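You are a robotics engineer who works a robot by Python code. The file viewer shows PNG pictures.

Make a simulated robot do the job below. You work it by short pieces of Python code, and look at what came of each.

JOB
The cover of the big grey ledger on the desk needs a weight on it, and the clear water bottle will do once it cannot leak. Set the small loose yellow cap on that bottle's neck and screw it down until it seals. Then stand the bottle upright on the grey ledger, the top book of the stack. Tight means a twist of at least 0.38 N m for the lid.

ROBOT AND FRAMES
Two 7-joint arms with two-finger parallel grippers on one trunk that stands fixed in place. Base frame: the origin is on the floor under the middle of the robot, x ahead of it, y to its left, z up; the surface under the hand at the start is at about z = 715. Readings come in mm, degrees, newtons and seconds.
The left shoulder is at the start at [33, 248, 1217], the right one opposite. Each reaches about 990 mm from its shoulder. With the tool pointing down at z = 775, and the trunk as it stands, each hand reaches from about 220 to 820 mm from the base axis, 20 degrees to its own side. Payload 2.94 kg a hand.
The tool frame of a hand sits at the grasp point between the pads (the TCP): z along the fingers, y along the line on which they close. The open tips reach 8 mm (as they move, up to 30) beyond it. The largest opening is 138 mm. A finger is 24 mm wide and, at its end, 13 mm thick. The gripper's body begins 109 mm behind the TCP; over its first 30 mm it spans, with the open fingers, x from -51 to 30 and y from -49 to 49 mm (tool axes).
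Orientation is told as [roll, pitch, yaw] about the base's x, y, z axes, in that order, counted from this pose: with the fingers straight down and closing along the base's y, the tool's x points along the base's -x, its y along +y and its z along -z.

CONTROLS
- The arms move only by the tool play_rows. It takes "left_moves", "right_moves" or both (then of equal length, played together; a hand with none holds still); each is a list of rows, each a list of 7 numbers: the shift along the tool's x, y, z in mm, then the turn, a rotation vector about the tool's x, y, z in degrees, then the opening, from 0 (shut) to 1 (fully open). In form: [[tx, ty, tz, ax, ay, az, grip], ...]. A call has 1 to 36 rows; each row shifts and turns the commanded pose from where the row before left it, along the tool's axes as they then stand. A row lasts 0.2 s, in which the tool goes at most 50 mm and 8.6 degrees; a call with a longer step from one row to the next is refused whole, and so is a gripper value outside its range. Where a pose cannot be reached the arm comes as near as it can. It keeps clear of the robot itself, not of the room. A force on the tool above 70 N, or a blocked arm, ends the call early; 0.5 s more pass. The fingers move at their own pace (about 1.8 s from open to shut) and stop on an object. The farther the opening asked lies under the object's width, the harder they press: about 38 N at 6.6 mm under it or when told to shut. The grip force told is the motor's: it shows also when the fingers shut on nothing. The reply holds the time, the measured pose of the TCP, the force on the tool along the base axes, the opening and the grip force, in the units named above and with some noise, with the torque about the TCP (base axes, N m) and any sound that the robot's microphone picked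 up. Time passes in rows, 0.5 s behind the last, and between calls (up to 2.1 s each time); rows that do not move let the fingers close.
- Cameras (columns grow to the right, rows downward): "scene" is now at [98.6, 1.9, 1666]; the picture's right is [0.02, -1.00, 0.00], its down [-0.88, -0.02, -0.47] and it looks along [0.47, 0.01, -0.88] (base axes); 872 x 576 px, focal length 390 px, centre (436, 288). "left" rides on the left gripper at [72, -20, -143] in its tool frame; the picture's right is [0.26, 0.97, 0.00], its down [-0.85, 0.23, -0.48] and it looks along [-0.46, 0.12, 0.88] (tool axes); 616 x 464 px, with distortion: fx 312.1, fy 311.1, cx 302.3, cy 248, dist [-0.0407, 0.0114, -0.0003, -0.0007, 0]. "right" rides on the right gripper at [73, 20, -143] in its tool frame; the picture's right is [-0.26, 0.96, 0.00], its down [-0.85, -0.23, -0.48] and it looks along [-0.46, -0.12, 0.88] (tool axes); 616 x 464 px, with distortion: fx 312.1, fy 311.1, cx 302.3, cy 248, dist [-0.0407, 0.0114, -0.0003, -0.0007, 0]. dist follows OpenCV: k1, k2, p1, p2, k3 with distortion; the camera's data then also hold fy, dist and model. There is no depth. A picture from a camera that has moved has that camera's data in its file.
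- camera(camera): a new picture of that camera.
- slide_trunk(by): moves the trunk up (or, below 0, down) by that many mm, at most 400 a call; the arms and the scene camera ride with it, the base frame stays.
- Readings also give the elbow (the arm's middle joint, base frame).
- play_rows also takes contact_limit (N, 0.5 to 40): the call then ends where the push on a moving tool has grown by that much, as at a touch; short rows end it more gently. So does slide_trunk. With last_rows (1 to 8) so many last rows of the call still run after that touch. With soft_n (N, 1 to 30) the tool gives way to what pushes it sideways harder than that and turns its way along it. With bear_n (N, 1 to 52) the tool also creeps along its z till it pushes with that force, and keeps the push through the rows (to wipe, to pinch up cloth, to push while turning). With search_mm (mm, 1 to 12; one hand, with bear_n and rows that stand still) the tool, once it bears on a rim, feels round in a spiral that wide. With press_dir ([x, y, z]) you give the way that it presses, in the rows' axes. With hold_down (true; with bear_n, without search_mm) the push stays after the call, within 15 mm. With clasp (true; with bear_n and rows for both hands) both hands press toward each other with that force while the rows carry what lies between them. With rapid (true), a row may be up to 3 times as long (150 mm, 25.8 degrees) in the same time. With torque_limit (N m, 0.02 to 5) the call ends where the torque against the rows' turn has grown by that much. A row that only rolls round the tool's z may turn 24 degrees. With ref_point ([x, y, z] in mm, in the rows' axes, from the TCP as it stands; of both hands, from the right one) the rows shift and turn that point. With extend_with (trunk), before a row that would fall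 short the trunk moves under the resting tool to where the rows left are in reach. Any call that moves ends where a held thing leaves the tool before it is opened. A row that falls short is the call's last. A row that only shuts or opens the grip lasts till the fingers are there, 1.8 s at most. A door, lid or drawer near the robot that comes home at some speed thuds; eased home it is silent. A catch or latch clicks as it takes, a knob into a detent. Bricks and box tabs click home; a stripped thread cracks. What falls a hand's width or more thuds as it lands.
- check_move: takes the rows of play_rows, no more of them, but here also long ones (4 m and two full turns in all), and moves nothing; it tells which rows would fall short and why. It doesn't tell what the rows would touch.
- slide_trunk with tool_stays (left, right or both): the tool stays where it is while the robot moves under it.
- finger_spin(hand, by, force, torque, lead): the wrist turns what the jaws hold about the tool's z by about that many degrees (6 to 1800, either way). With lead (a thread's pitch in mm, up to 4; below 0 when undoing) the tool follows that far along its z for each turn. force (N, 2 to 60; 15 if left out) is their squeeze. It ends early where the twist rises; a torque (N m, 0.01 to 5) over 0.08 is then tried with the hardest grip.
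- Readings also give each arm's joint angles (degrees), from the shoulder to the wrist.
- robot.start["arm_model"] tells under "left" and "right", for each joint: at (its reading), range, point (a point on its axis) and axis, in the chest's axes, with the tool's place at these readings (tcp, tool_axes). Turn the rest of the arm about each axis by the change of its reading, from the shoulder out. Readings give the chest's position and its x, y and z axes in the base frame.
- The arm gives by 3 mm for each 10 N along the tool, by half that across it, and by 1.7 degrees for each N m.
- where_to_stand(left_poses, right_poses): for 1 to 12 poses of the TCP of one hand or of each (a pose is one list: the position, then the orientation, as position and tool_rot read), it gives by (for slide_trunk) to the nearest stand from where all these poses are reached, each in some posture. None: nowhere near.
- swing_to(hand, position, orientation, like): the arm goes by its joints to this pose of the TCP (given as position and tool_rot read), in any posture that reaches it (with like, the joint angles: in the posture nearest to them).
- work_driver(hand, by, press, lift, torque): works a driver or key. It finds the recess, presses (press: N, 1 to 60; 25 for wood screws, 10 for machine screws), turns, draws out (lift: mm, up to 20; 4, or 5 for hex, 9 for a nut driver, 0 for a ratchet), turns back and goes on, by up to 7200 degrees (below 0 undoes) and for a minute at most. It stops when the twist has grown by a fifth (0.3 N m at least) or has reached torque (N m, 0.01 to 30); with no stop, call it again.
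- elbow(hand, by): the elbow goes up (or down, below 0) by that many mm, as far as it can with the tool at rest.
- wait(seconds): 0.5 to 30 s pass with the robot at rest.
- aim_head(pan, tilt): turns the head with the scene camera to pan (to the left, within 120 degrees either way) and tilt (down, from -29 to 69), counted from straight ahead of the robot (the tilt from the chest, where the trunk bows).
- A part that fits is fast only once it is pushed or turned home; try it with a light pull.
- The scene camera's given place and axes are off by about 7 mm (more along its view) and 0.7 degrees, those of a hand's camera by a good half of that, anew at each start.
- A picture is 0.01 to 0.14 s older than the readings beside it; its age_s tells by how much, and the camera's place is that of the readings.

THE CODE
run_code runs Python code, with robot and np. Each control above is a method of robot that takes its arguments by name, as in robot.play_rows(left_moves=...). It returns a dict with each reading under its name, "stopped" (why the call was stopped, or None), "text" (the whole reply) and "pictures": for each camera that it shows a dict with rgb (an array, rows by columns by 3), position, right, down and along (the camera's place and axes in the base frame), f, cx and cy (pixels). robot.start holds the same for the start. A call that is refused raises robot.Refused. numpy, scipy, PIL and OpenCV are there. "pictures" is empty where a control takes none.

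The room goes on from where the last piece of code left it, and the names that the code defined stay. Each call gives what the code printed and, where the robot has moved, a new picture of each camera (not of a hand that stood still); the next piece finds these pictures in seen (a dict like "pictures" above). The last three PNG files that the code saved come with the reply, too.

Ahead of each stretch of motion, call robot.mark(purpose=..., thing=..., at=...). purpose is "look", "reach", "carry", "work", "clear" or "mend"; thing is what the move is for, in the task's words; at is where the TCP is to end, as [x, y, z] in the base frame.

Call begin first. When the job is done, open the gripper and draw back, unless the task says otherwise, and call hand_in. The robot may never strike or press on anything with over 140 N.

Request:
begin()

```text
The code runs in /workdir/runs/start0.
time: 0.0
left_position: [514.6, 483.2, 1156.6]
left_tool_rot: [0.0, 0.0, -0.1]
left_force: [0.3, -0.6, -0.4]
left_moment: [0.01, 0.01, 0.01]
left_grip_width: 138.1
left_grasp_force: 0.0
left_joint angles: [-28.1, 134.9, 33.2, 95.8, 129.3, -80.3, 19.2]
left_elbow: [156.4, 512.7, 1452.9]
right_position: [507.1, 53.9, 1128.0]
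right_tool_rot: [0.1, 0.1, 0.1]
right_force: [-0.2, 0.2, 0.4]
right_moment: [0.0, -0.03, 0.0]
right_grip_width: 138.1
right_grasp_force: 0.1
right_joint angles: [103.5, 32.5, -69.6, 80.3, -77.5, 98.0, -109.1]
right_elbow: [427.4, -281.7, 1330.0]
trunk travel left (down, up): [-386.0, 348.0]
chest position: [23.9, 0.8, 1216.0]
chest axes: [[0.998, -0.0004, -0.0637], [0.0004, 1.0, -0.0003], [0.0637, 0.0003, 0.998]]
head pan, tilt: [1.2, 62.0]
at 0 s; pictures: scene, right, left
```

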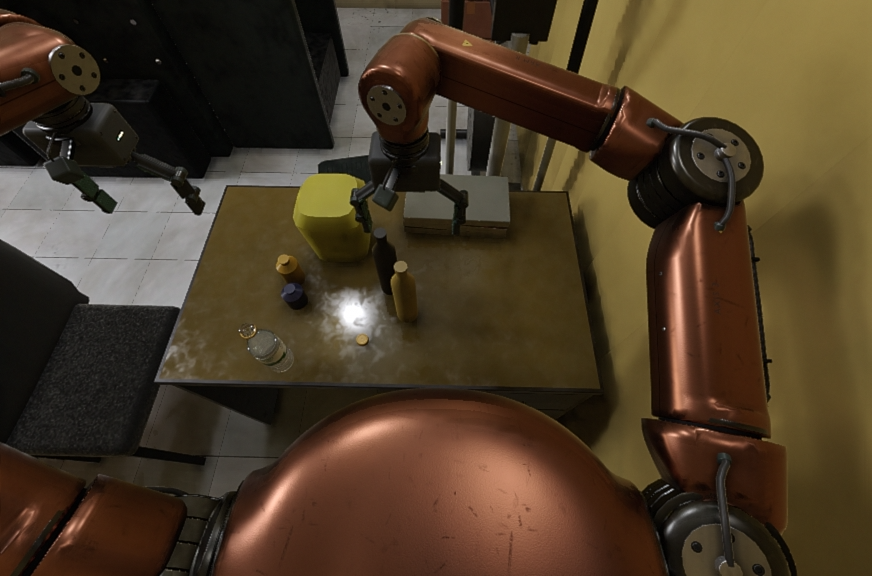

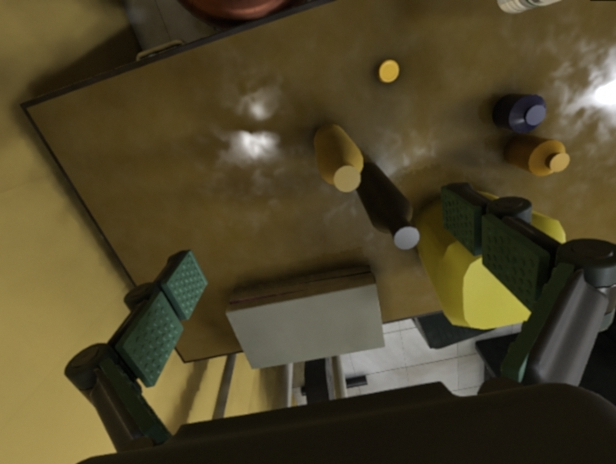

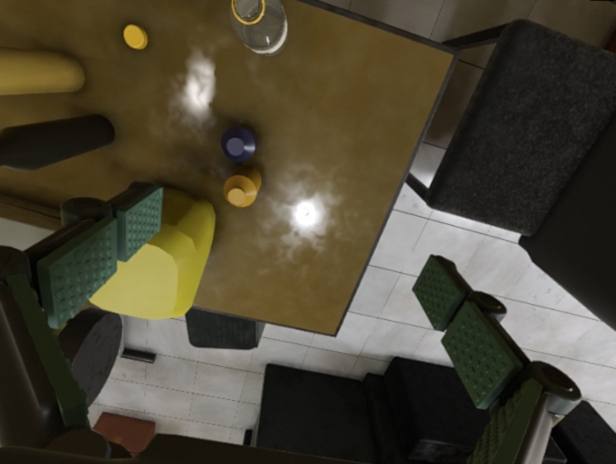

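```python
import numpy as np, cv2
from PIL import Image
S=robot.start
print(S.keys())
for k,p in S['pictures'].items():
    print(k,{a:(b if a!='rgb' else b.shape) for a,b in p.items()})
print(S['arm_model'])
def crop(p,x0,y0,x1,y1,s,name):
    im=Image.fromarray(np.asarray(p['rgb']).astype(np.uint8)).crop((x0,y0,x1,y1)).resize(((x1-x0)*s,(y1-y0)*s),Image.BICUBIC); im.save(name)
crop(S['pictures']['scene'],220,230,440,390,5,'a.png')
crop(S['pictures']['scene'],280,150,540,300,4,'b.png')
```

```text
dict_keys(['stopped', 'text', 'time', 'left_position', 'left_tool_rot', 'left_force', 'left_moment', 'left_grip_width', 'left_grasp_force', 'left_joint angles', 'left_elbow', 'right_position', 'right_tool_rot', 'right_force', 'right_moment', 'right_grip_width', 'right_grasp_force', 'right_joint angles', 'right_elbow', 'trunk travel left (down, up)', 'chest position', 'chest axes', 'head pan, tilt', 'pictures', 'arm_model'])
scene {'position': array([  98.6,    1.9, 1666. ]), 'right': array([ 1.980e-02, -9.998e-01,  3.000e-04]), 'down': array([-0.8827, -0.0177, -0.4696]), 'along': array([ 0.4695,  0.009 , -0.8829]), 'f': 389.6, 'cx': 436.0, 'cy': 288.0, 'age_s': 0.028, 'rgb': (576, 872, 3)}
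right {'position': array([ 434.4,   75.6, 1271.6]), 'right': array([ 0.2638,  0.9646, -0.0012]), 'down': array([ 0.8496, -0.2317,  0.4737]), 'along': array([ 0.4567, -0.126 , -0.8807]), 'f': 312.1, 'cx': 302.3, 'cy': 248.0, 'fy': 311.1, 'dist': array([-0.0407,  0.0114, -0.0003, -0.0007,  0.    ]), 'model': 'radial', 'age_s': 0.022, 'rgb': (464, 616, 3)}
left {'position': array([ 443.5,  461.7, 1297.9]), 'right': array([-2.619e-01,  9.651e-01, -1.000e-04]), 'down': array([0.8489, 0.2304, 0.4759]), 'along': array([ 0.4593,  0.1244, -0.8795]), 'f': 312.1, 'cx': 302.3, 'cy': 248.0, 'fy': 311.1, 'dist': array([-0.0407,  0.0114, -0.0003, -0.0007,  0.    ]), 'model': 'radial', 'age_s': 0.043, 'rgb': (464, 616, 3)}
{'left': {'at': [-28.13, 134.88, 33.18, 95.77, 129.29, -80.29, 19.18], 'range': [[-66.0, 170.0], [-23.0, 147.0], [-147.0, 147.0], [2.0, 144.0], [-164.0, 164.0], [-115.0, 115.0], [-172.0, 172.0]], 'point': [[19.6, 174.6, 0.2], [9.3, 247.7, 2.7], [33.9, 329.1, 76.1], [121.8, 511.0, 245.9], [235.7, 497.2, 254.3], [478.1, 482.9, 230.1], [481.6, 482.9, 175.2]], 'axis': [[0.0001, -0.9552, -0.2958], [0.882, 0.1395, -0.4501], [-0.2188, -0.7247, -0.6534], [0.1335, 0.6411, -0.7557], [-0.9397, 0.3242, 0.109], [-0.3282, -0.9444, -0.0213], [-0.0639, -0.0003, 0.998]], 'slides': [False, False, False, False, False, False, False], 'tcp': [494.5, 483.0, -26.3], 'tool_axes': [[-0.998, 0.0004, -0.0639], [0.0004, 1.0, 0.0004], [0.0639, 0.0003, -0.998]]}, 'right': {'at': [103.53, 32.52, -69.58, 80.34, -77.51, 98.01, -109.08], 'range': [[-66.0, 170.0], [-23.0, 147.0], [-147.0, 147.0], [2.0, 144.0], [-164.0, 164.0], [-115.0, 115.0], [-172.0, 172.0]], 'point': [[19.6, -175.3, 0.1], [40.8, -241.3, 25.8], [146.1, -262.2, 58.8], [396.9, -279.9, 139.5], [460.1, -187.4, 165.8], [472.2, 53.9, 199.6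], [475.7, 53.9, 144.7]], 'axis': [[-0.0001, -0.9554, 0.2952], [0.2343, -0.287, -0.9288], [0.9375, -0.186, 0.294], [-0.3093, -0.0589, 0.9491], [0.3143, 0.9357, 0.1605], [-0.9431, 0.327, -0.0593], [0.0631, 0.001, -0.998]], 'slides': [False, False, False, False, False, False, False], 'tcp': [488.4, 54.1, -56.9], 'tool_axes': [[-0.998, 0.0002, -0.0631], [0.0001, 1.0, 0.001], [0.0631, 0.001, -0.998]]}}
at 0 s; pictures: a.png, b.png
```

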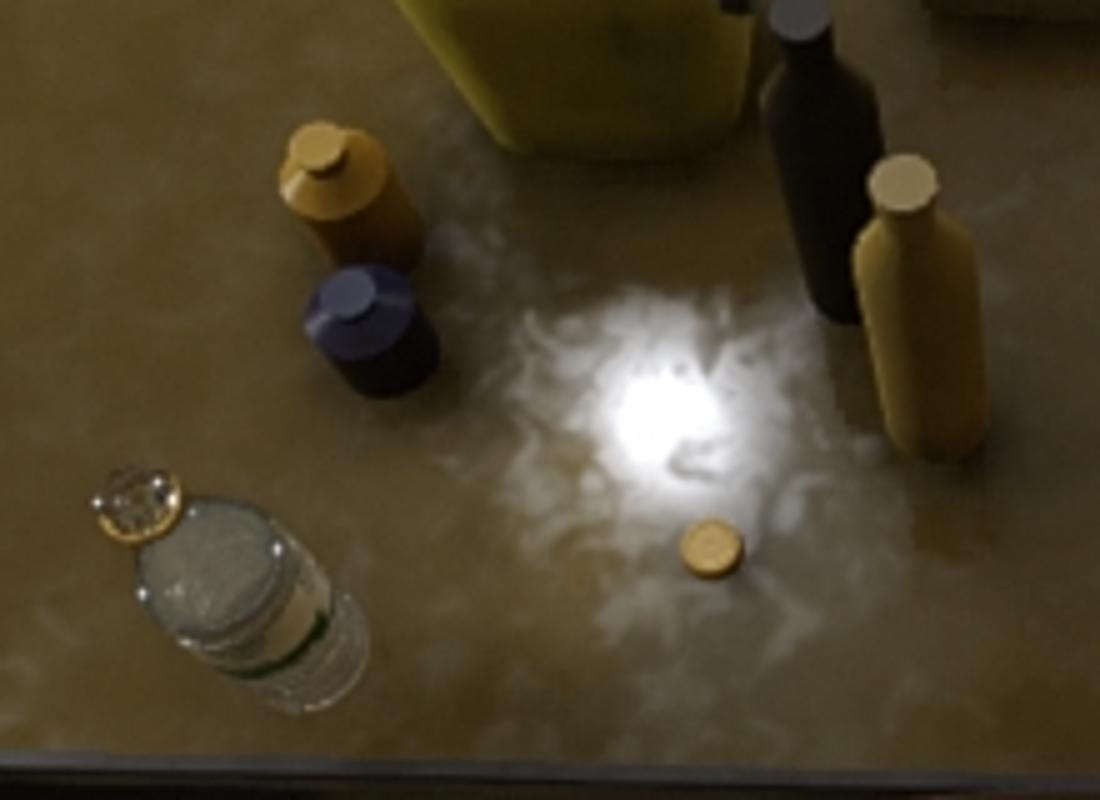

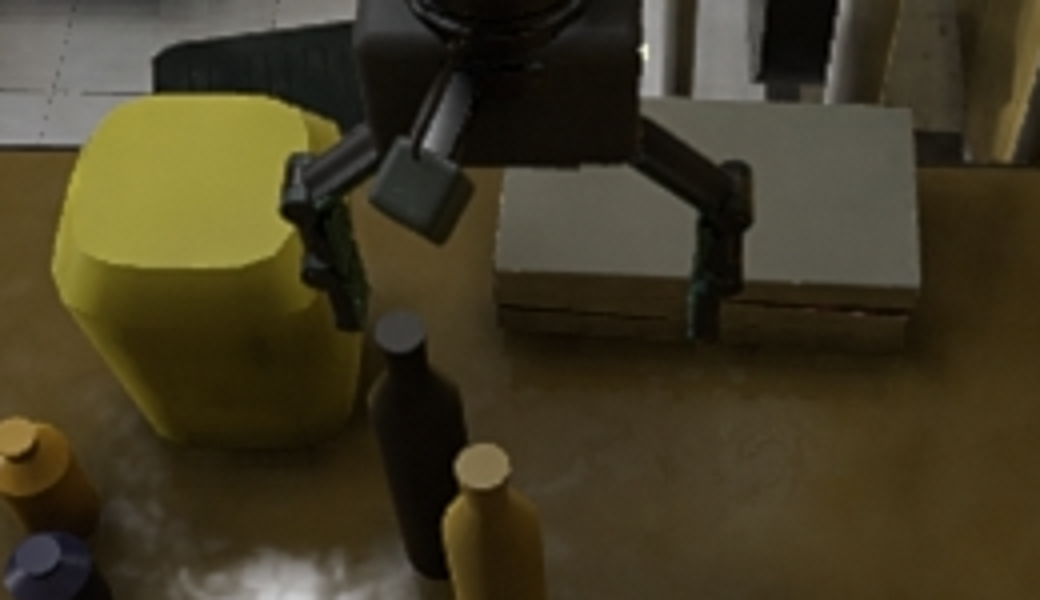

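```python
from scipy.spatial.transform import Rotation as Rot
def ray(p,u,v):
    if 'dist' in p:
        K=np.array([[p['f'],0,p['cx']],[0,p['fy'],p['cy']],[0,0,1.]])
        x,y=cv2.undistortPoints(np.array([[[u,v]]],float),K,np.array(p['dist'],float))[0,0]
    else:
        x,y=(u-p['cx'])/p['f'],(v-p['cy'])/p['f']
    d=np.array(p['along'])+x*np.array(p['right'])+y*np.array(p['down'])
    return np.array(p['position'],float),d/np.linalg.norm(d)
def onz(p,u,v,z):
    o,d=ray(p,u,v); return o+d*(z-o[2])/d[2]
def tri(*obs):
    A=np.zeros((3,3));b=np.zeros(3);rs=[]
    for p,u,v in obs:
        o,d=ray(p,u,v);M=np.eye(3)-np.outer(d,d);A+=M;b+=M@o;rs.append((o,M))
    X=np.linalg.solve(A,b)
    return X,[float(np.linalg.norm(M@(X-o))) for o,M in rs]
def proj(p,X):
    X=np.atleast_2d(np.array(X,float))-p['position']
    c=np.stack([X@p['right'],X@p['down'],X@p['along']],1)
    K=np.array([[p['f'],0,p['cx']],[0,p.get('fy',p['f']),p['cy']],[0,0,1.]])
    uv,_=cv2.projectPoints(c,np.zeros(3),np.zeros(3),K,np.array(p.get('dist',np.zeros(5)),float))
    return uv[:,0]
np.set_printoptions(precision=1,suppress=True,linewidth=150)
P0=S['pictures']
crop(P0['left'],100,0,320,230,4,'a.png')
crop(P0['right'],290,0,600,260,4,'b.png')
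crop(P0['right'],200,240,420,390,5,'c.png')
```

```text
at 0 s; pictures: a.png, b.png, c.png
```

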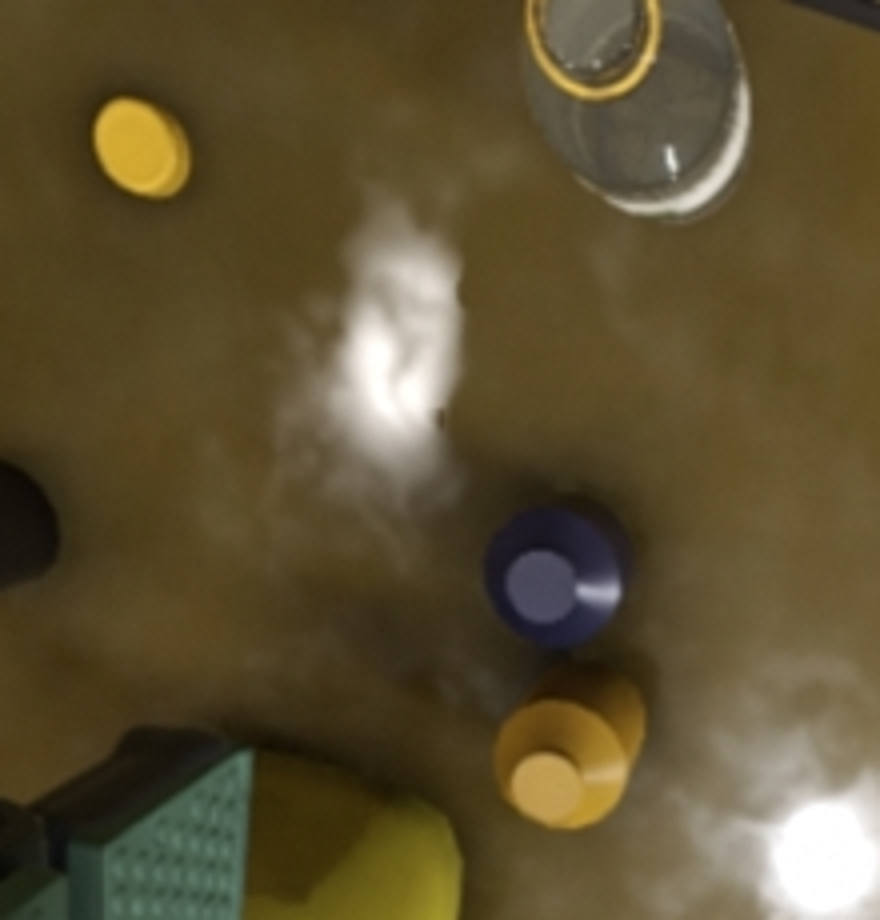

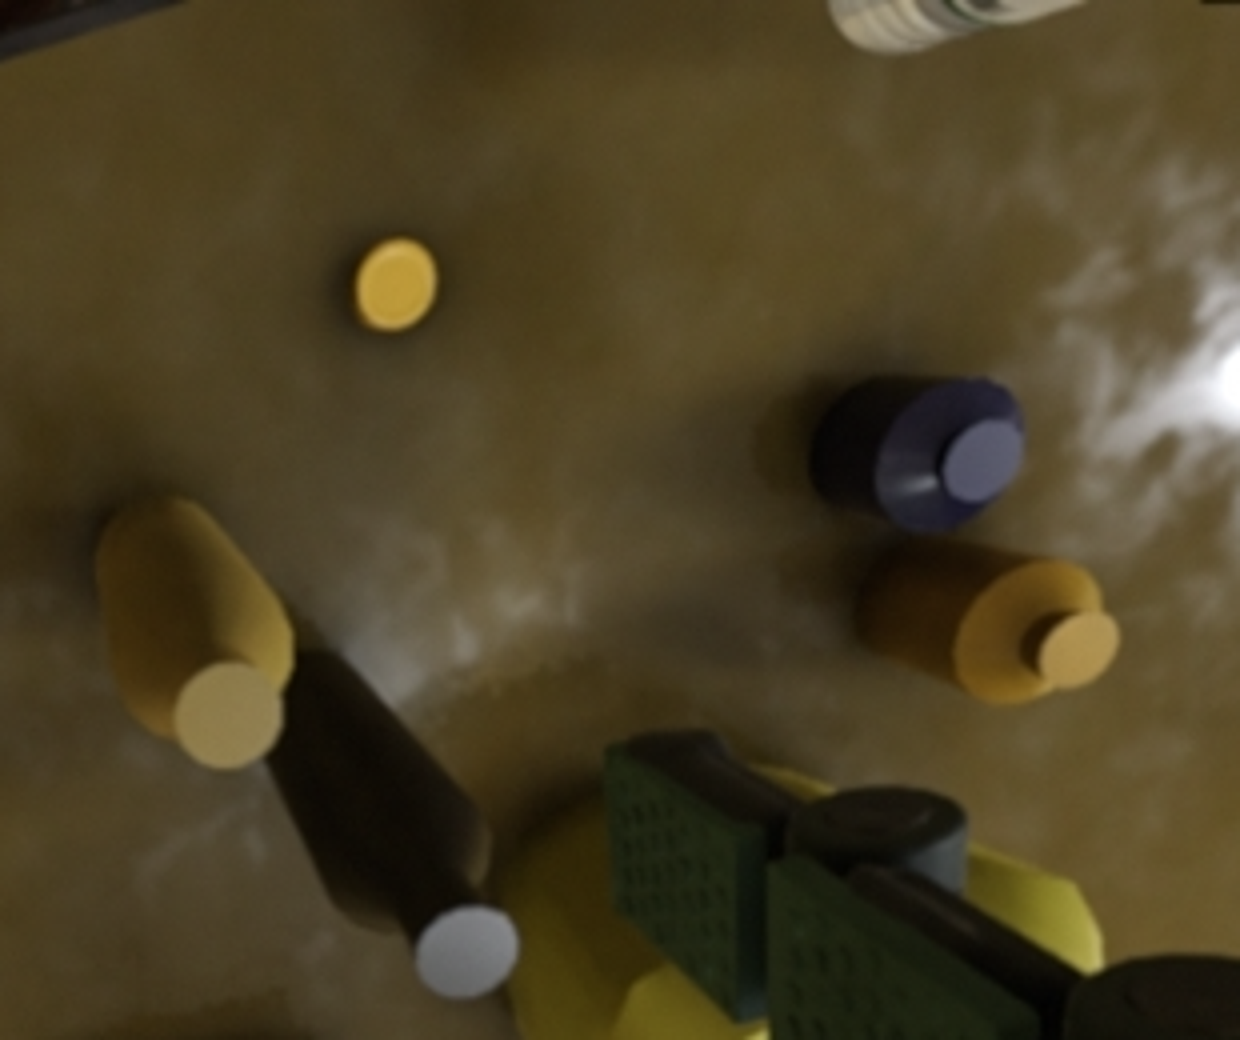

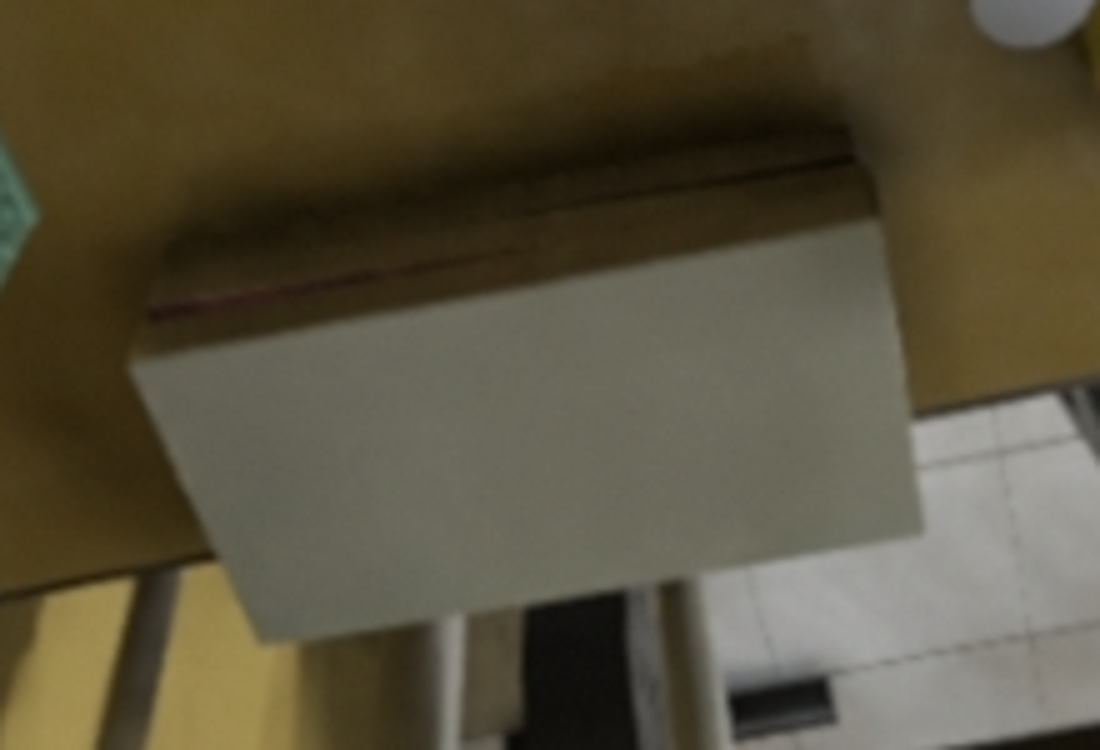

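```python
sc,L,R=P0['scene'],P0['left'],P0['right']
def A(u,v): return (sc,220+u/5-.5,230+v/5-.5)
def B(u,v): return (sc,280+u/4-.5,150+v/4-.5)
def La(u,v): return (L,100+u/4-.5,v/4-.5)
def Rb(u,v): return (R,290+u/4-.5,v/4-.5)
def Rc(u,v): return (R,200+u/5-.5,240+v/5-.5)
print('cap',tri(A(711,546),La(135,146),Rb(398,284)), tri(La(135,146),Rb(398,284)))
print('blue',tri(A(347,293),La(541,586),Rb(983,460)), tri(La(541,586),Rb(983,460)))
print('orange',tri(A(317,147),La(546,788),Rb(1078,649)), tri(La(546,788),Rb(1078,649)))
print('ybottle',tri(A(903,181),Rb(228,716)))
print('black',tri(B(400,332),Rb(467,952)))
print('book NR',tri(B(920,288),Rc(130,364)))
print('book NL',tri(B(495,270),Rc(880,220)))
print('book FR',tri(B(911,108),Rc(262,643)))
print('ring',tri(A(139,510),La(594,20)))
for n,uv in dict(NL=(156,382),NR=(601,391),FR=(568,192),FL=(226,186)).items(): print(n,onz(sc,*uv,715))
print(tri((sc,156,381),(L,458,52)),tri((sc,226,186),(L,337,336)),tri((sc,601,391),(R,21,103)),tri((sc,568,192),(R,184,362)))
print('bottle base',onz(*A(305,648),715))
print('book FL',onz(*Rc(923,531),800))
```

```text
cap (array([448.6, 199.7, 737.7]), [5.802746050862906, 2.083498840141006, 6.547384630134002]) (array([450.5, 202.6, 748.7]), [1.589523273981067, 1.58952327398111])
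blue (array([556.6, 384.2, 797. ]), [3.440258347948855, 1.289513426039099, 2.7880659701788377]) (array([557.1, 384.3, 801.2]), [0.2654645566467897, 0.2654645566468065])
orange (array([625. , 403.4, 826.7]), [3.775434375869954, 2.341198570562714, 2.220917931515656]) (array([625.3, 403.6, 830.4]), [0.6988579139743032, 0.6988579139744604])
ybottle (array([537.2,  92.6, 940.3]), [4.189842117523492, 4.189842117523515])
black (array([606.3, 140. , 969.6]), [4.600257433180184, 4.60025743318011])
book NR (array([ 814.2, -200.6,  746.9]), [0.9634402198351258, 0.9634402198352361])
book NL (array([954. , 135.7, 577.7]), [3.2749940990274005, 3.2749940990272277])
book FR (array([ 992.8, -205.3,  746.5]), [1.924820834226748, 1.92482083422661])
ring (array([389.4, 393.4, 917.9]), [2.307434234447319, 2.3074342344471477])
NL [329.9 692.2 715. ]
NR [ 329.5 -393.9  715. ]
FR [ 958.6 -401.5  715. ]
FL [961.8 693.2 715. ]
(array([333.5, 694.2, 712.1]), [0.9860623471009367, 0.9860623471011275]) (array([964.4, 693.6, 716.2]), [2.7159787882300392, 2.7159787882303115]) (array([ 333.3, -401.2,  693.8]), [1.8997739717235886, 1.8997739717237236]) (array([1007.5, -423.2,  665.1]), [2.762526633175561, 2.7625266331758103])
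bottle base [393.6 399.3 715. ]
book FL [947.3 111.4 800. ]
at 0 s; pictures: none, as the robot has not moved
```

```python
R0=np.diag([-1.,1,-1])
def Rm(rpy): return Rot.from_euler('xyz',rpy,degrees=True).as_matrix()@R0
def rpy(M): return Rot.from_matrix(M@R0.T).as_euler('xyz',degrees=True)
def side(head,tilt,camup):
    h,t=np.radians([head,tilt]); z=np.array([np.cos(h)*np.cos(t),np.sin(h)*np.cos(t),-np.sin(t)])
    up=np.array([0,0,1.]); x=up-z*(up@z); x/=np.linalg.norm(x)
    if not camup: x=-x
    return np.stack([x,np.cross(z,x),z],1)
def wts(**k):
    try:
        r=robot.where_to_stand(**k); return r['text']
    except robot.Refused as e: return 'REF '+str(e)
for yaw in (0,45,90):
    print('right on neck',yaw,wts(right_poses=[[390,395,930,0,0,yaw],[390,395,970,0,0,yaw],[449,200,725,0,0,yaw]]))
print('left on neck',wts(left_poses=[[390,395,930,0,0,0],[449,200,725,0,0,0]]))
for cu in (0,1):
  for h in (60,75,90):
    print('right side',cu,h,wts(right_poses=[[390,395,840,*rpy(side(h,20,cu))],[860,-45,925,*rpy(side(15,20,cu))]]))
  for h in (-30,-60,-90):
    print('left side',cu,h,wts(left_poses=[[390,395,840,*rpy(side(h,20,cu))],[860,-45,925,*rpy(side(-20,20,cu))]]))
```

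```text
right on neck 0 by: None
right on neck 45 by: None
right on neck 90 by: None
left on neck by: 0.0
right side 0 60 by: -100.0
right side 0 75 by: -100.0
right side 0 90 by: -100.0
left side 0 -30 by: -100.0
left side 0 -60 by: -100.0
left side 0 -90 by: -100.0
right side 1 60 by: -100.0
right side 1 75 by: -100.0
right side 1 90 by: -100.0
left side 1 -30 by: -100.0
left side 1 -60 by: -100.0
left side 1 -90 by: -100.0
at 0 s; pictures: scene
```

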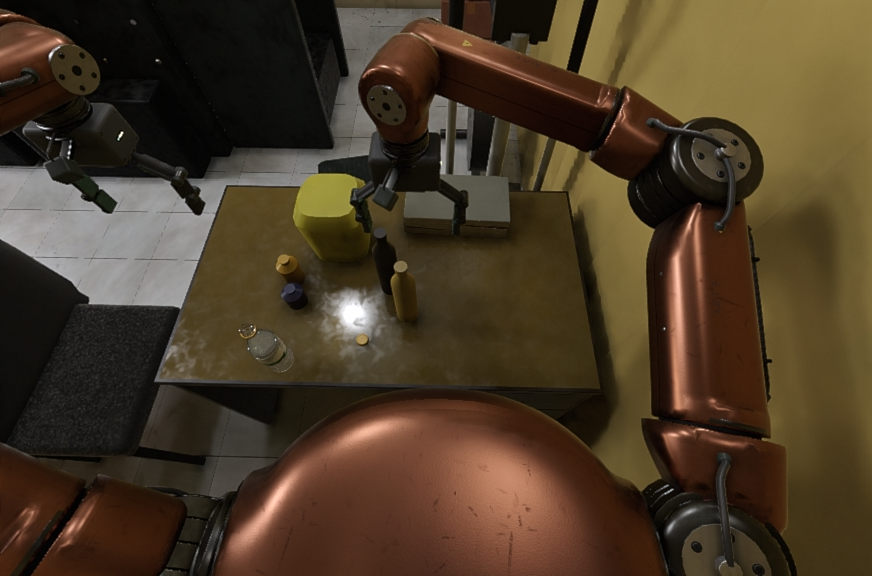

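```python
def overlay(p,box,s,name,curves=(),pts=(),gain=1.0):
    x0,y0,x1,y1=box
    im=np.array(Image.fromarray(np.asarray(p['rgb']).astype(np.uint8)).crop(box).resize(((x1-x0)*s,(y1-y0)*s),Image.BICUBIC))
    if gain!=1: im=(255*(im/255.)**(1/gain)).astype(np.uint8)
    im=np.ascontiguousarray(im)
    for c in curves:
        uv=(proj(p,c)+.5-[x0,y0])*s
        for q in uv: cv2.circle(im,tuple(np.round(q).astype(int).tolist()),1,(255,0,0),-1)
    for X in pts:
        q=(proj(p,X)[0]+.5-[x0,y0])*s; cv2.drawMarker(im,tuple(np.round(q).astype(int).tolist()),(0,255,255),cv2.MARKER_CROSS,12,1)
    Image.fromarray(im).save(name)
def circ(x,y,z,r,n=48):
    a=np.linspace(0,2*np.pi,n,endpoint=False); return np.stack([x+r*np.cos(a),y+r*np.sin(a),np.full(n,float(z))],1)
def avgpic(cam,n=6):
    ps=[robot.camera(camera=cam)['pictures'][cam] for i in range(n)]
    p=dict(ps[-1]); p['rgb']=np.mean([np.asarray(q['rgb'],float) for q in ps],0)
    for k in ('position','right','down','along'): p[k]=np.mean([q[k] for q in ps],0)
    return p
sc0=avgpic('scene'); L0=avgpic('left'); Rr0=avgpic('right')
overlay(sc0,(228,312,308,382),12,'a.png',[circ(393,399,715,32),circ(391,396,860,32),circ(390,395,918,16)],[(392,397,z) for z in (715,765,815,865,915)],gain=1.5)
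overlay(sc0,(390,165,530,250),8,'b.png',gain=1.8)
overlay(Rr0,(210,250,400,380),6,'c.png',gain=1.8)
```

```text
at 0 s; pictures: a.png, b.png, c.png
```

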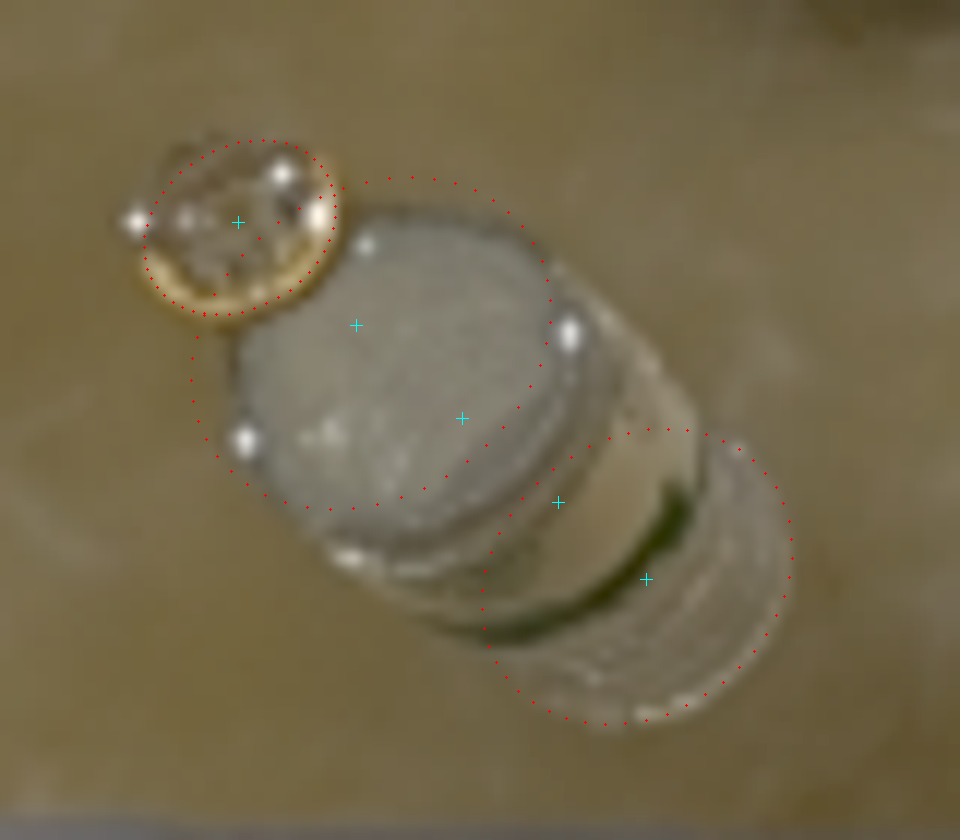

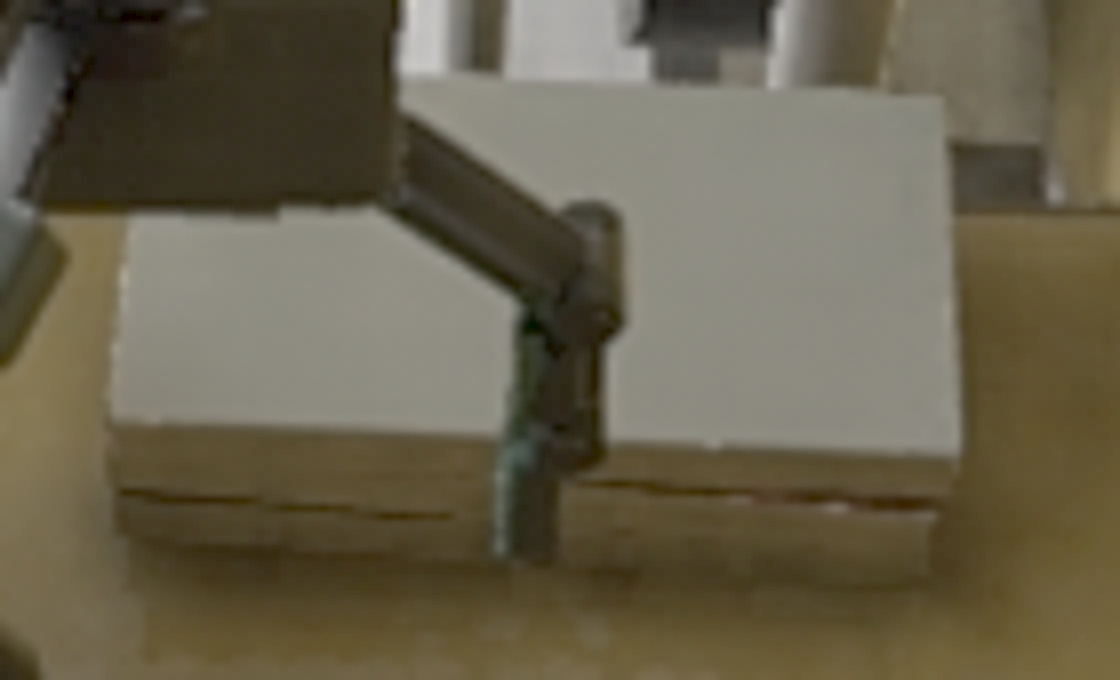

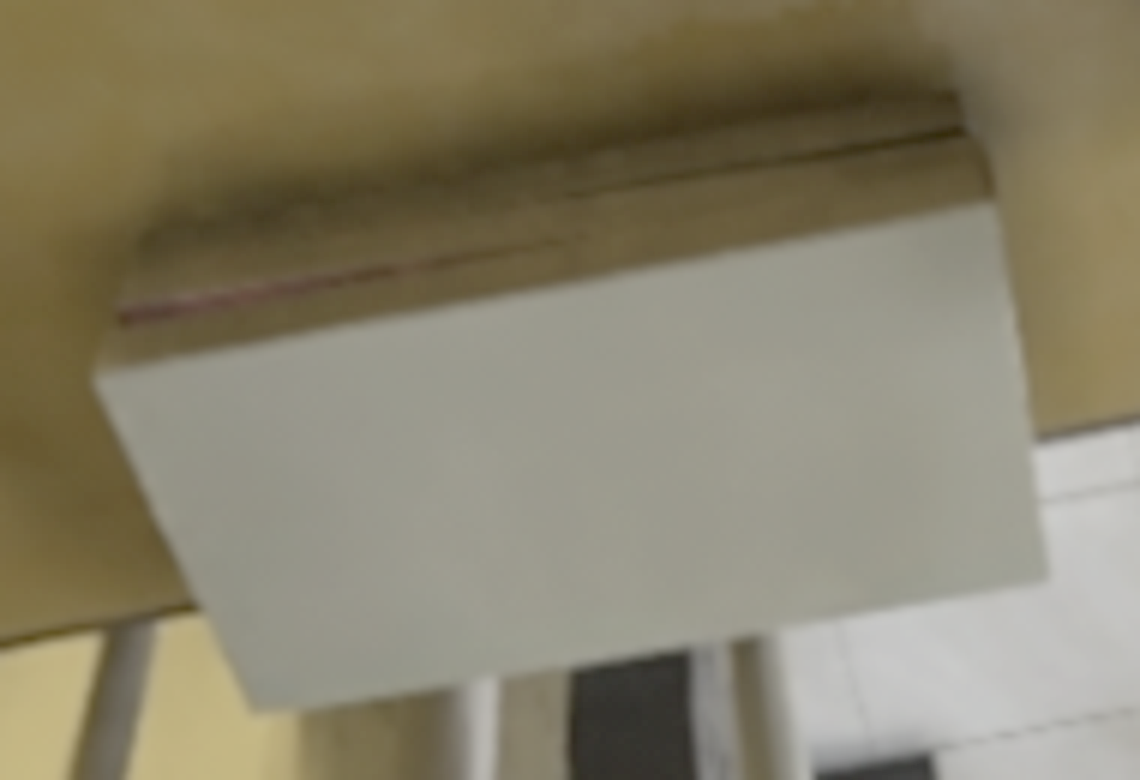

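```python
def Bs(u,v): return (sc0,390+u/8-.5,165+v/8-.5)
def Br(u,v): return (Rr0,210+u/6-.5,250+v/6-.5)
print('base',onz(*Bs(925,585),715),onz(*Bs(122,540),715),onz(*Br(140,240),715),onz(*Br(957,92),715))
for z in (770,785,800):
    print(z,[onz(*Bs(*q),z) for q in((960,457),(108,421),(942,97))])
    print(z,[onz(*Br(*q),z) for q in((95,378),(995,203),(255,714),(1048,577))])
AM=S['arm_model']
def fk(hand,q,rd):
    m=AM[hand]; T=np.eye(4); pts=[]
    for i in range(7):
        p=np.array(m['point'][i]);a=np.array(m['axis'][i]);a=a/np.linalg.norm(a)
        pts.append(T[:3,:3]@p+T[:3,3])
        Ri=Rot.from_rotvec(a*np.radians(q[i]-m['at'][i])).as_matrix()
        Ti=np.eye(4);Ti[:3,:3]=Ri;Ti[:3,3]=p-Ri@p; T=T@Ti
    C=np.array(rd['chest axes']).T; c=np.array(rd['chest position'])
    return C@(T[:3,:3]@np.array(m['tcp'])+T[:3,3])+c, C@T[:3,:3]@np.array(m['tool_axes']).T, np.array([C@p+c for p in pts])
print(fk('right',S['right_joint angles'],S))
from scipy.optimize import least_squares
def ik(hand,p,M,q0,rd):
    rg=np.array(AM[hand]['range']); q0=np.clip(q0,rg[:,0]+1,rg[:,1]-1)
    def f(q):
        a,b,_=fk(hand,q,rd); return np.r_[a-p,300*Rot.from_matrix(b@M.T).as_rotvec(),0.03*(q-q0)]
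    r=least_squares(f,q0,bounds=(rg[:,0],rg[:,1])); return r.x,np.linalg.norm(r.fun[:6])
from scipy.spatial.transform import Slerp
def follow(hand,q,rd,ways,n=8):
    p0,M0,_=fk(hand,q,rd)
    for p,M in ways:
        sl=Slerp([0,1],Rot.from_matrix([M0,M])); p=np.array(p,float)
        for t in np.linspace(0,1,n+1)[1:]:
            q,e=ik(hand,p0+(p-p0)*t,sl(t).as_matrix(),q,rd)
        pts=fk(hand,q,rd)[2]; print('  ',p,'q',q,'err %.1f'%e,'elbow',pts[3],'wrist',pts[5]); p0,M0=p,M
    return q
rd=dict(S); rd['chest position']=np.array(S['chest position'])+[0,0,-100]
for cu in (1,0):
  for t in (10,25):
    print('camup',cu,'tilt',t)
    follow('right',np.array(S['right_joint angles']),rd,[([370,290,850],side(75,t,cu)),([391,396,815],side(75,t,cu)),([420,330,1100],side(65,t,cu)),([700,0,1100],side(25,t,cu)),([840,-45,890],side(15,t,cu))])
```

```text
base [ 777.8 -190.2  715. ] [792.3 108.9 715. ] [ 782.8 -177.9  715. ] [798.4 119.9 715. ]
770 [array([ 794.6, -195.2,  770. ]), array([804.6, 110.8, 770. ]), array([ 966.9, -200.1,  770. ])]
770 [array([ 799. , -189.4,  770. ]), array([807.7, 120.5, 770. ]), array([ 971.8, -193.2,  770. ]), array([979.8, 113.8, 770. ])]
785 [array([ 782.9, -191.9,  785. ]), array([792.8, 109. , 785. ]), array([ 952.4, -196.7,  785. ])]
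785 [array([ 788.1, -181.4,  785. ]), array([796.5, 119.2, 785. ]), array([ 955.7, -185.1,  785. ]), array([963.5, 112.7, 785. ])]
800 [array([ 771.3, -188.6,  800. ]), array([781. , 107.1, 800. ]), array([ 937.8, -193.4,  800. ])]
800 [array([ 777.2, -173.5,  800. ]), array([785.4, 117.8, 800. ]), array([ 939.6, -177.1,  800. ]), array([947.2, 111.5, 800. ])]
(array([ 507.8,   54.7, 1127.7]), array([[-1.,  0., -0.],
       [ 0.,  1.,  0.],
       [ 0.,  0., -1.]]), array([[  43.4, -174.5, 1214.9],
       [  66.2, -240.5, 1239.2],
       [ 173.4, -261.4, 1265.4],
       [ 428.8, -279.1, 1329.8],
       [ 493.7, -186.7, 1351.9],
       [ 508.2,   54.6, 1384.7],
       [ 508.1,   54.6, 1329.7]]))
camup 1 tilt 10
   [370. 290. 850.] q [  28.5   10.7  -52.4  107.4 -138.7   31.5  -12.8] err 0.0 elbow [ 226.3 -276.5  784.1] wrist [304.5  45.5 894.6]
   [391. 396. 815.] q [  35.7   -2.1  -56.6   85.3 -139.4   22.1  -14.6] err 0.0 elbow [ 252.1 -185.4  803.3] wrist [325.5 151.5 859.6]
   [ 420.  330. 1100.] q [  46.5  -14.9  -29.6  113.6 -157.1   70.8    1.4] err 0.0 elbow [ 286.4 -100.9  858.5] wrist [ 313.   100.6 1144.6]
   [ 700.    0. 1100.] q [  45.2    5.2   -1.   113.8 -162.9   72.     0.7] err 0.0 elbow [ 324.9 -241.3  854.4] wrist [ 470.6 -106.9 1144.6]
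   [840. -45. 890.] q [  39.6  -19.    26.9   79.1 -160.4   34.4  -46.3] err 0.0 elbow [ 259.6 -112.1  832.1] wrist [ 595.5 -110.5  934.6]
camup 1 tilt 25
   [370. 290. 850.] q [  46.9   13.5  -57.6  111.3 -145.2   49.1   13.5] err 0.0 elbow [ 326.8 -269.4  857.2] wrist [309.7  65.  958.6]
   [391. 396. 815.] q [  51.4   -0.3  -60.6   89.3 -147.3   40.8   10.9] err 0.0 elbow [ 327.5 -174.4  866.7] wrist [330.7 171.  923.6]
   [ 420.  330. 1100.] q [  72.5   -0.5  -35.   106.7 -142.1   78.6   24.8] err 0.0 elbow [ 399.8 -142.9  990.6] wrist [ 321.5  118.9 1208.6]
   [ 700.    0. 1100.] q [  61.9   27.8  -17.5  106.2 -146.9   81.8   24.6] err 0.0 elbow [ 395.  -346.2  979.9] wrist [ 488.8  -98.4 1208.6]
   [840. -45. 890.] q [  51.6   22.4  -23.2   79.4 -161.8   51.6   23.1] err 0.0 elbow [ 359.3 -329.   908.9] wrist [ 615.  -105.2  998.6]
camup 0 tilt 10
   [370. 290. 850.] q [  49.    19.6  -66.8  112.4 -164.    27.6 -146. ] err 0.0 elbow [ 336.6 -303.9  873. ] wrist [304.4  45.5 894.7]
   [391. 396. 815.] q [  50.9    3.8  -67.4   90.1 -164.    20.8 -150.9] err 0.0 elbow [ 330.1 -200.   863.6] wrist [325.4 151.5 859.7]
   [ 420.  330. 1100.] q [  67.8    5.9  -42.6  113.6 -152.1   61.2 -146.8] err 0.0 elbow [ 399.7 -188.4  966.5] wrist [ 313.   100.6 1144.7]
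   [ 700.    0. 1100.] q [  56.2   33.8  -23.8  113.1 -155.9   64.4 -145.4] err 0.0 elbow [ 369.8 -388.9  962. ] wrist [ 470.6 -106.9 1144.7]
   [840. -45. 890.] q [  41.1   14.6  -11.8   79.6 -164.    32.  -172. ] err 16.1 elbow [ 310.1 -301.7  845.9] wrist [ 601.7 -127.6  936.7]
camup 0 tilt 25
   [370. 290. 850.] q [  78.    20.6  -80.6  114.2 -158.8   39.5 -119.4] err 0.0 elbow [ 428.8 -256.4 1034.2] wrist [309.7  65.  958.6]
   [391. 396. 815.] q [  80.3    5.   -82.6   91.7 -158.5   32.4 -120.3] err 0.0 elbow [ 414.8 -155.2 1022.3] wrist [330.7 171.  923.6]
   [ 420.  330. 1100.] q [ 104.    21.8  -64.   105.6 -127.7   51.2 -121.4] err 0.0 elbow [ 432.8 -211.3 1216.5] wrist [ 321.5  118.9 1208.6]
   [ 700.    0. 1100.] q [  93.3   55.1  -65.3  104.7 -129.7   55.3 -120.1] err 0.0 elbow [ 383.3 -430.7 1207. ] wrist [ 488.9  -98.4 1208.6]
   [840. -45. 890.] q [  78.    40.7  -70.9   78.6 -152.8   41.7 -113.3] err 0.0 elbow [ 413. -379. 1083.] wrist [ 615.  -105.2  998.6]
at 0 s; pictures: none, as the robot has not moved
```

```python
def rows_between(p0,M0,poses,grips):
    rows=[]; p=np.array(p0,float); M=M0
    for (q,N),g in zip(poses,grips):
        rows.append([*(M.T@(np.array(q)-p)),*Rot.from_matrix(M.T@N).as_rotvec(degrees=True),float(g)]); p=np.array(q,float);M=N
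    return [[float(x) for x in r] for r in rows]
def pose(rd,h): return np.array(rd[h+'_position'],float),Rm(rd[h+'_tool_rot'])
for t in (25,30,35):
  print(t,'ledger',wts(right_poses=[[872,-37,888,*rpy(side(15,t,0))]]))
  for h in (65,75,85):
    print(t,h,wts(right_poses=[[391,396,815,*rpy(side(h,t,0))]]))
    z=side(h,t,0)[:,2]
    ways=[([400,200,1000],side(h*0.7,55,0)),(np.array([391,396,815])-100*z,side(h,t,0)),([391,396,815],side(h,t,0)),([420,330,1100],side(h-10,t,0)),([700,0,1100],side(25,t,0)),([872,-37,888],side(15,t,0))]
    print(robot.check_move(right_moves=rows_between(*pose(S,'right'),ways,[1]*6))['text'])
overlay(L0,(20,170,200,340),5,'a.png',gain=1.5)
overlay(L0,(400,240,580,420),5,'b.png',gain=1.5)
```

```text
25 ledger by: -100.0
25 65 by: 0.0
right hand would fall short: row 2, 3, 4, 5, 6 (row 2: joint 2, 7 at its end (1 is at the shoulder); short by 16.0 mm and 3.0 degrees; another posture of the arm reaches the last pose; with extend_with the robot looks for a place from which the rows are in reach)
25 75 by: 0.0
every row is in reach
25 85 by: -100.0
every row is in reach
30 ledger by: -200.0
30 65 by: 0.0
right hand would fall short: row 3, 4, 5, 6 (row 3: joint 2, 7 at its end (1 is at the shoulder); short by 90.0 mm and 0.0 degrees; another posture of the arm reaches the last pose; with extend_with the robot looks for a place from which the rows are in reach)
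30 75 by: 0.0
every row is in reach
30 85 by: -100.0
every row is in reach
35 ledger by: -200.0
35 65 by: 0.0
every row is in reach
35 75 by: 0.0
every row is in reach
35 85 by: -100.0
every row is in reach
at 0 s; pictures: scene, a.png, b.png
```

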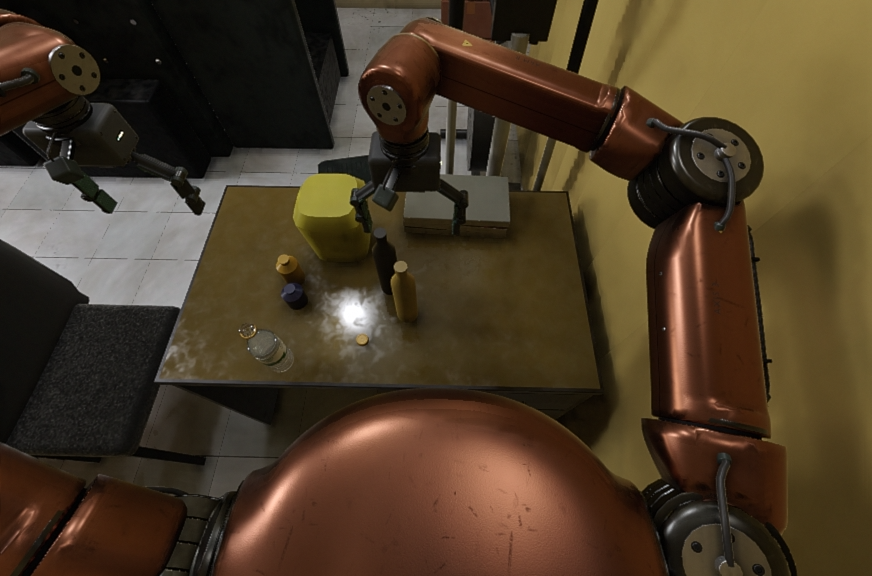

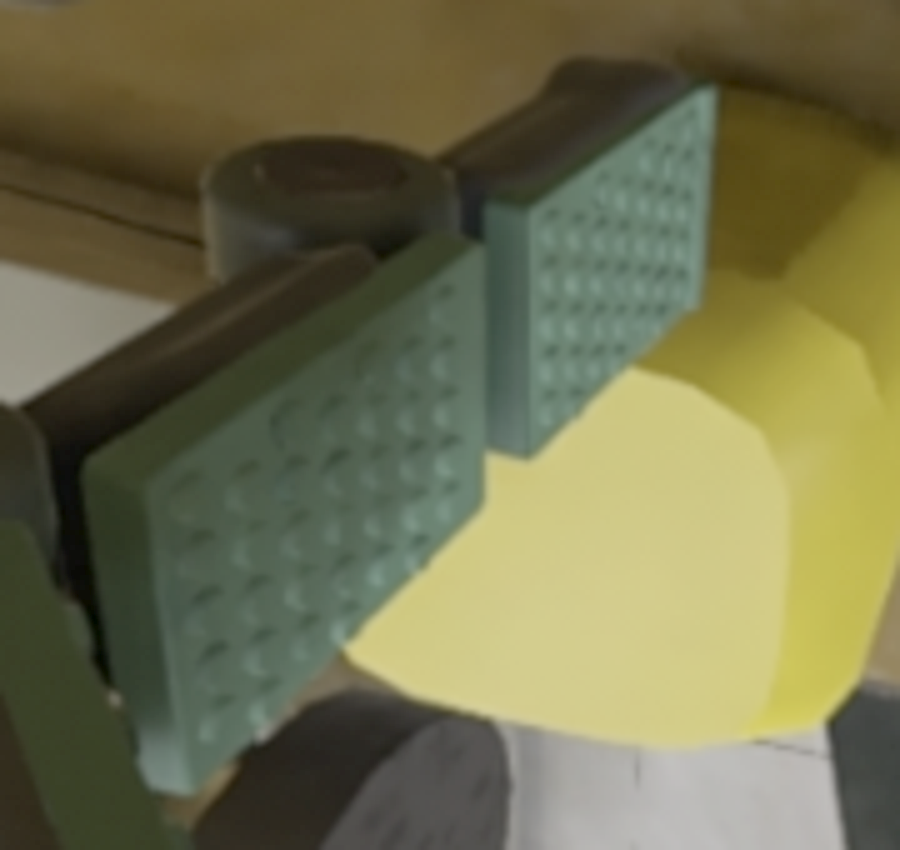

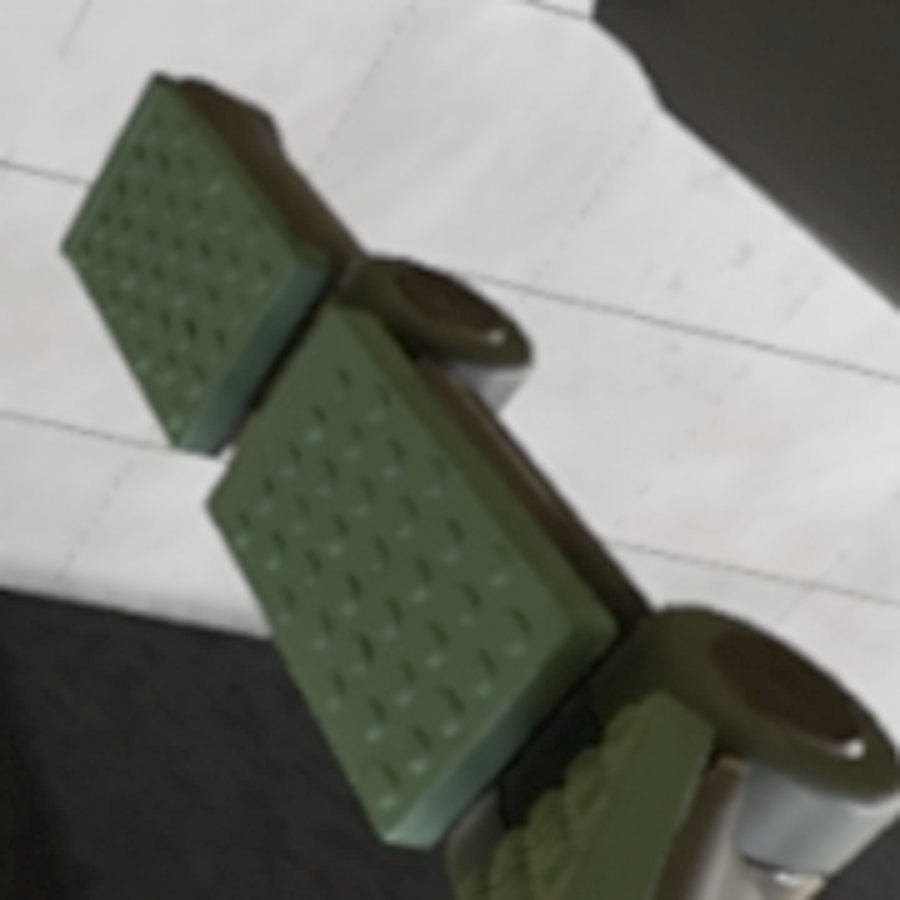

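```python
from scipy.interpolate import CubicSpline, PchipInterpolator
from scipy.spatial.transform import RotationSpline
def toolcam(p,rd,h):
    P,M=pose(rd,h); q=dict(p); q['position']=M.T@(p['position']-P)
    for k in ('right','down','along'): q[k]=M.T@p[k]
    return q
def onplane(p,u,v,ax,val):
    o,d=ray(p,u,v); return o+d*(val-o[ax])/d[ax]
Lt=toolcam(L0,S,'left')
for q in ((716,86),(701,305),(527,208),(527,458),(484,243),(484,500),(150,490),(190,790)): print(onplane(Lt,20+q[0]/5-.5,170+q[1]/5-.5,1,-69))
for q in ((157,76),(62,247),(298,263),(175,447),(338,305),(207,502),(570,628),(385,843)): print(onplane(Lt,400+q[0]/5-.5,240+q[1]/5-.5,1,69))
def path(p0,M0,ways,n,ts=None):
    P=np.array([p0]+[w[0] for w in ways],float); Ms=Rot.from_matrix([M0]+[w[1] for w in ways])
    if ts is None:
        d=np.maximum(np.linalg.norm(np.diff(P,axis=0),axis=1)/50,np.degrees((Ms[:-1].inv()*Ms[1:]).magnitude())/8.6)+1e-6
        ts=np.r_[0,np.cumsum(d)]/d.sum()
    cs=PchipInterpolator(ts,P); rv=PchipInterpolator(ts,(Ms*Ms[0].inv()).as_rotvec())
    u=(np.arange(n)+.5)/n; v=np.minimum(1,np.minimum(u/.25,(1-u)/.3)); s=np.cumsum(v)/v.sum(); s[-1]=1
    return [(cs(t),(Rot.from_rotvec(rv(t))*Ms[0]).as_matrix()) for t in s]
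def plan(rd,h,ways,n,g,ts=None):
    p0,M0=pose(rd,h); ps=path(p0,M0,ways,n,ts)
    gs=[g]*n if np.isscalar(g) else g
    rows=rows_between(p0,M0,ps,gs); a=np.array(rows)
    print(h,'max step %.1f mm %.1f deg'%(np.linalg.norm(a[:,:3],axis=1).max(),np.linalg.norm(a[:,3:6],axis=1).max()))
    return rows
robot.mark(purpose='reach',thing='small loose yellow cap',at=[449,200,745])
rd=robot.slide_trunk(by=-100); print(rd['text'])
lm=plan(rd,'left',[([465,250,990],Rm([0,0,0])),([449,200,815],Rm([0,0,0]))],16,0.42)
rm=plan(rd,'right',[([440,20,1025],side(68,56,0))],14,0.8)+[[0,0,0,0,0,0,0.8]]*2
print(robot.check_move(left_moves=lm,right_moves=rm)['text'])
```

```text
[ 16.6 -69.  -11.6]
[ -4.9 -69.  -11.9]
[ 18.3 -69.  -44.3]
[ -2.  -69.  -44.2]
[ 18.1 -69.  -49.8]
[ -1.8 -69.  -50.3]
[ 18.4 -69.  -80.2]
[ -0.9 -69.  -80.4]
[ 8.2 69.   7.1]
[-16.2  69.    7.6]
[  8.7  69.  -28. ]
[-15.   69.  -27.2]
[  9.4  69.  -35.1]
[-14.7  69.  -34.9]
[  9.1  69.  -69.8]
[-14.7  69.  -69.8]
time: 1.8
left_position: [514.2, 483.9, 1057.9]
left_tool_rot: [0.0, 0.1, -0.1]
left_force: [0.0, 1.0, 0.1]
left_moment: [0.03, 0.0, -0.01]
left_grip_width: 138.1
left_grasp_force: 0.1
left_joint angles: [-15.5, 129.7, 28.0, 101.8, 126.7, -82.5, 22.5]
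left_elbow: [157.9, 531.4, 1340.1]
right_position: [506.6, 54.0, 1028.0]
right_tool_rot: [0.2, 0.0, 0.1]
right_force: [-0.5, 0.0, -1.0]
right_moment: [0.0, -0.01, -0.01]
right_grip_width: 138.1
right_grasp_force: 0.1
right_joint angles: [103.8, 32.8, -63.3, 85.2, -80.9, 102.2, -103.8]
right_elbow: [460.6, -283.5, 1206.3]
trunk travel left (down, up): [-286.0, 448.0]
chest position: [48.6, 0.9, 1115.3]
chest axes: [[0.9912, 0.0, -0.1323], [0.0, 1.0, -0.0001], [0.1323, 0.0001, 0.9912]]
head pan, tilt: [1.2, 62.0]
left max step 42.1 mm 0.0 deg
right max step 7.3 mm 7.4 deg
every row is in reach
at 2 s; pictures: scene, right, left
```

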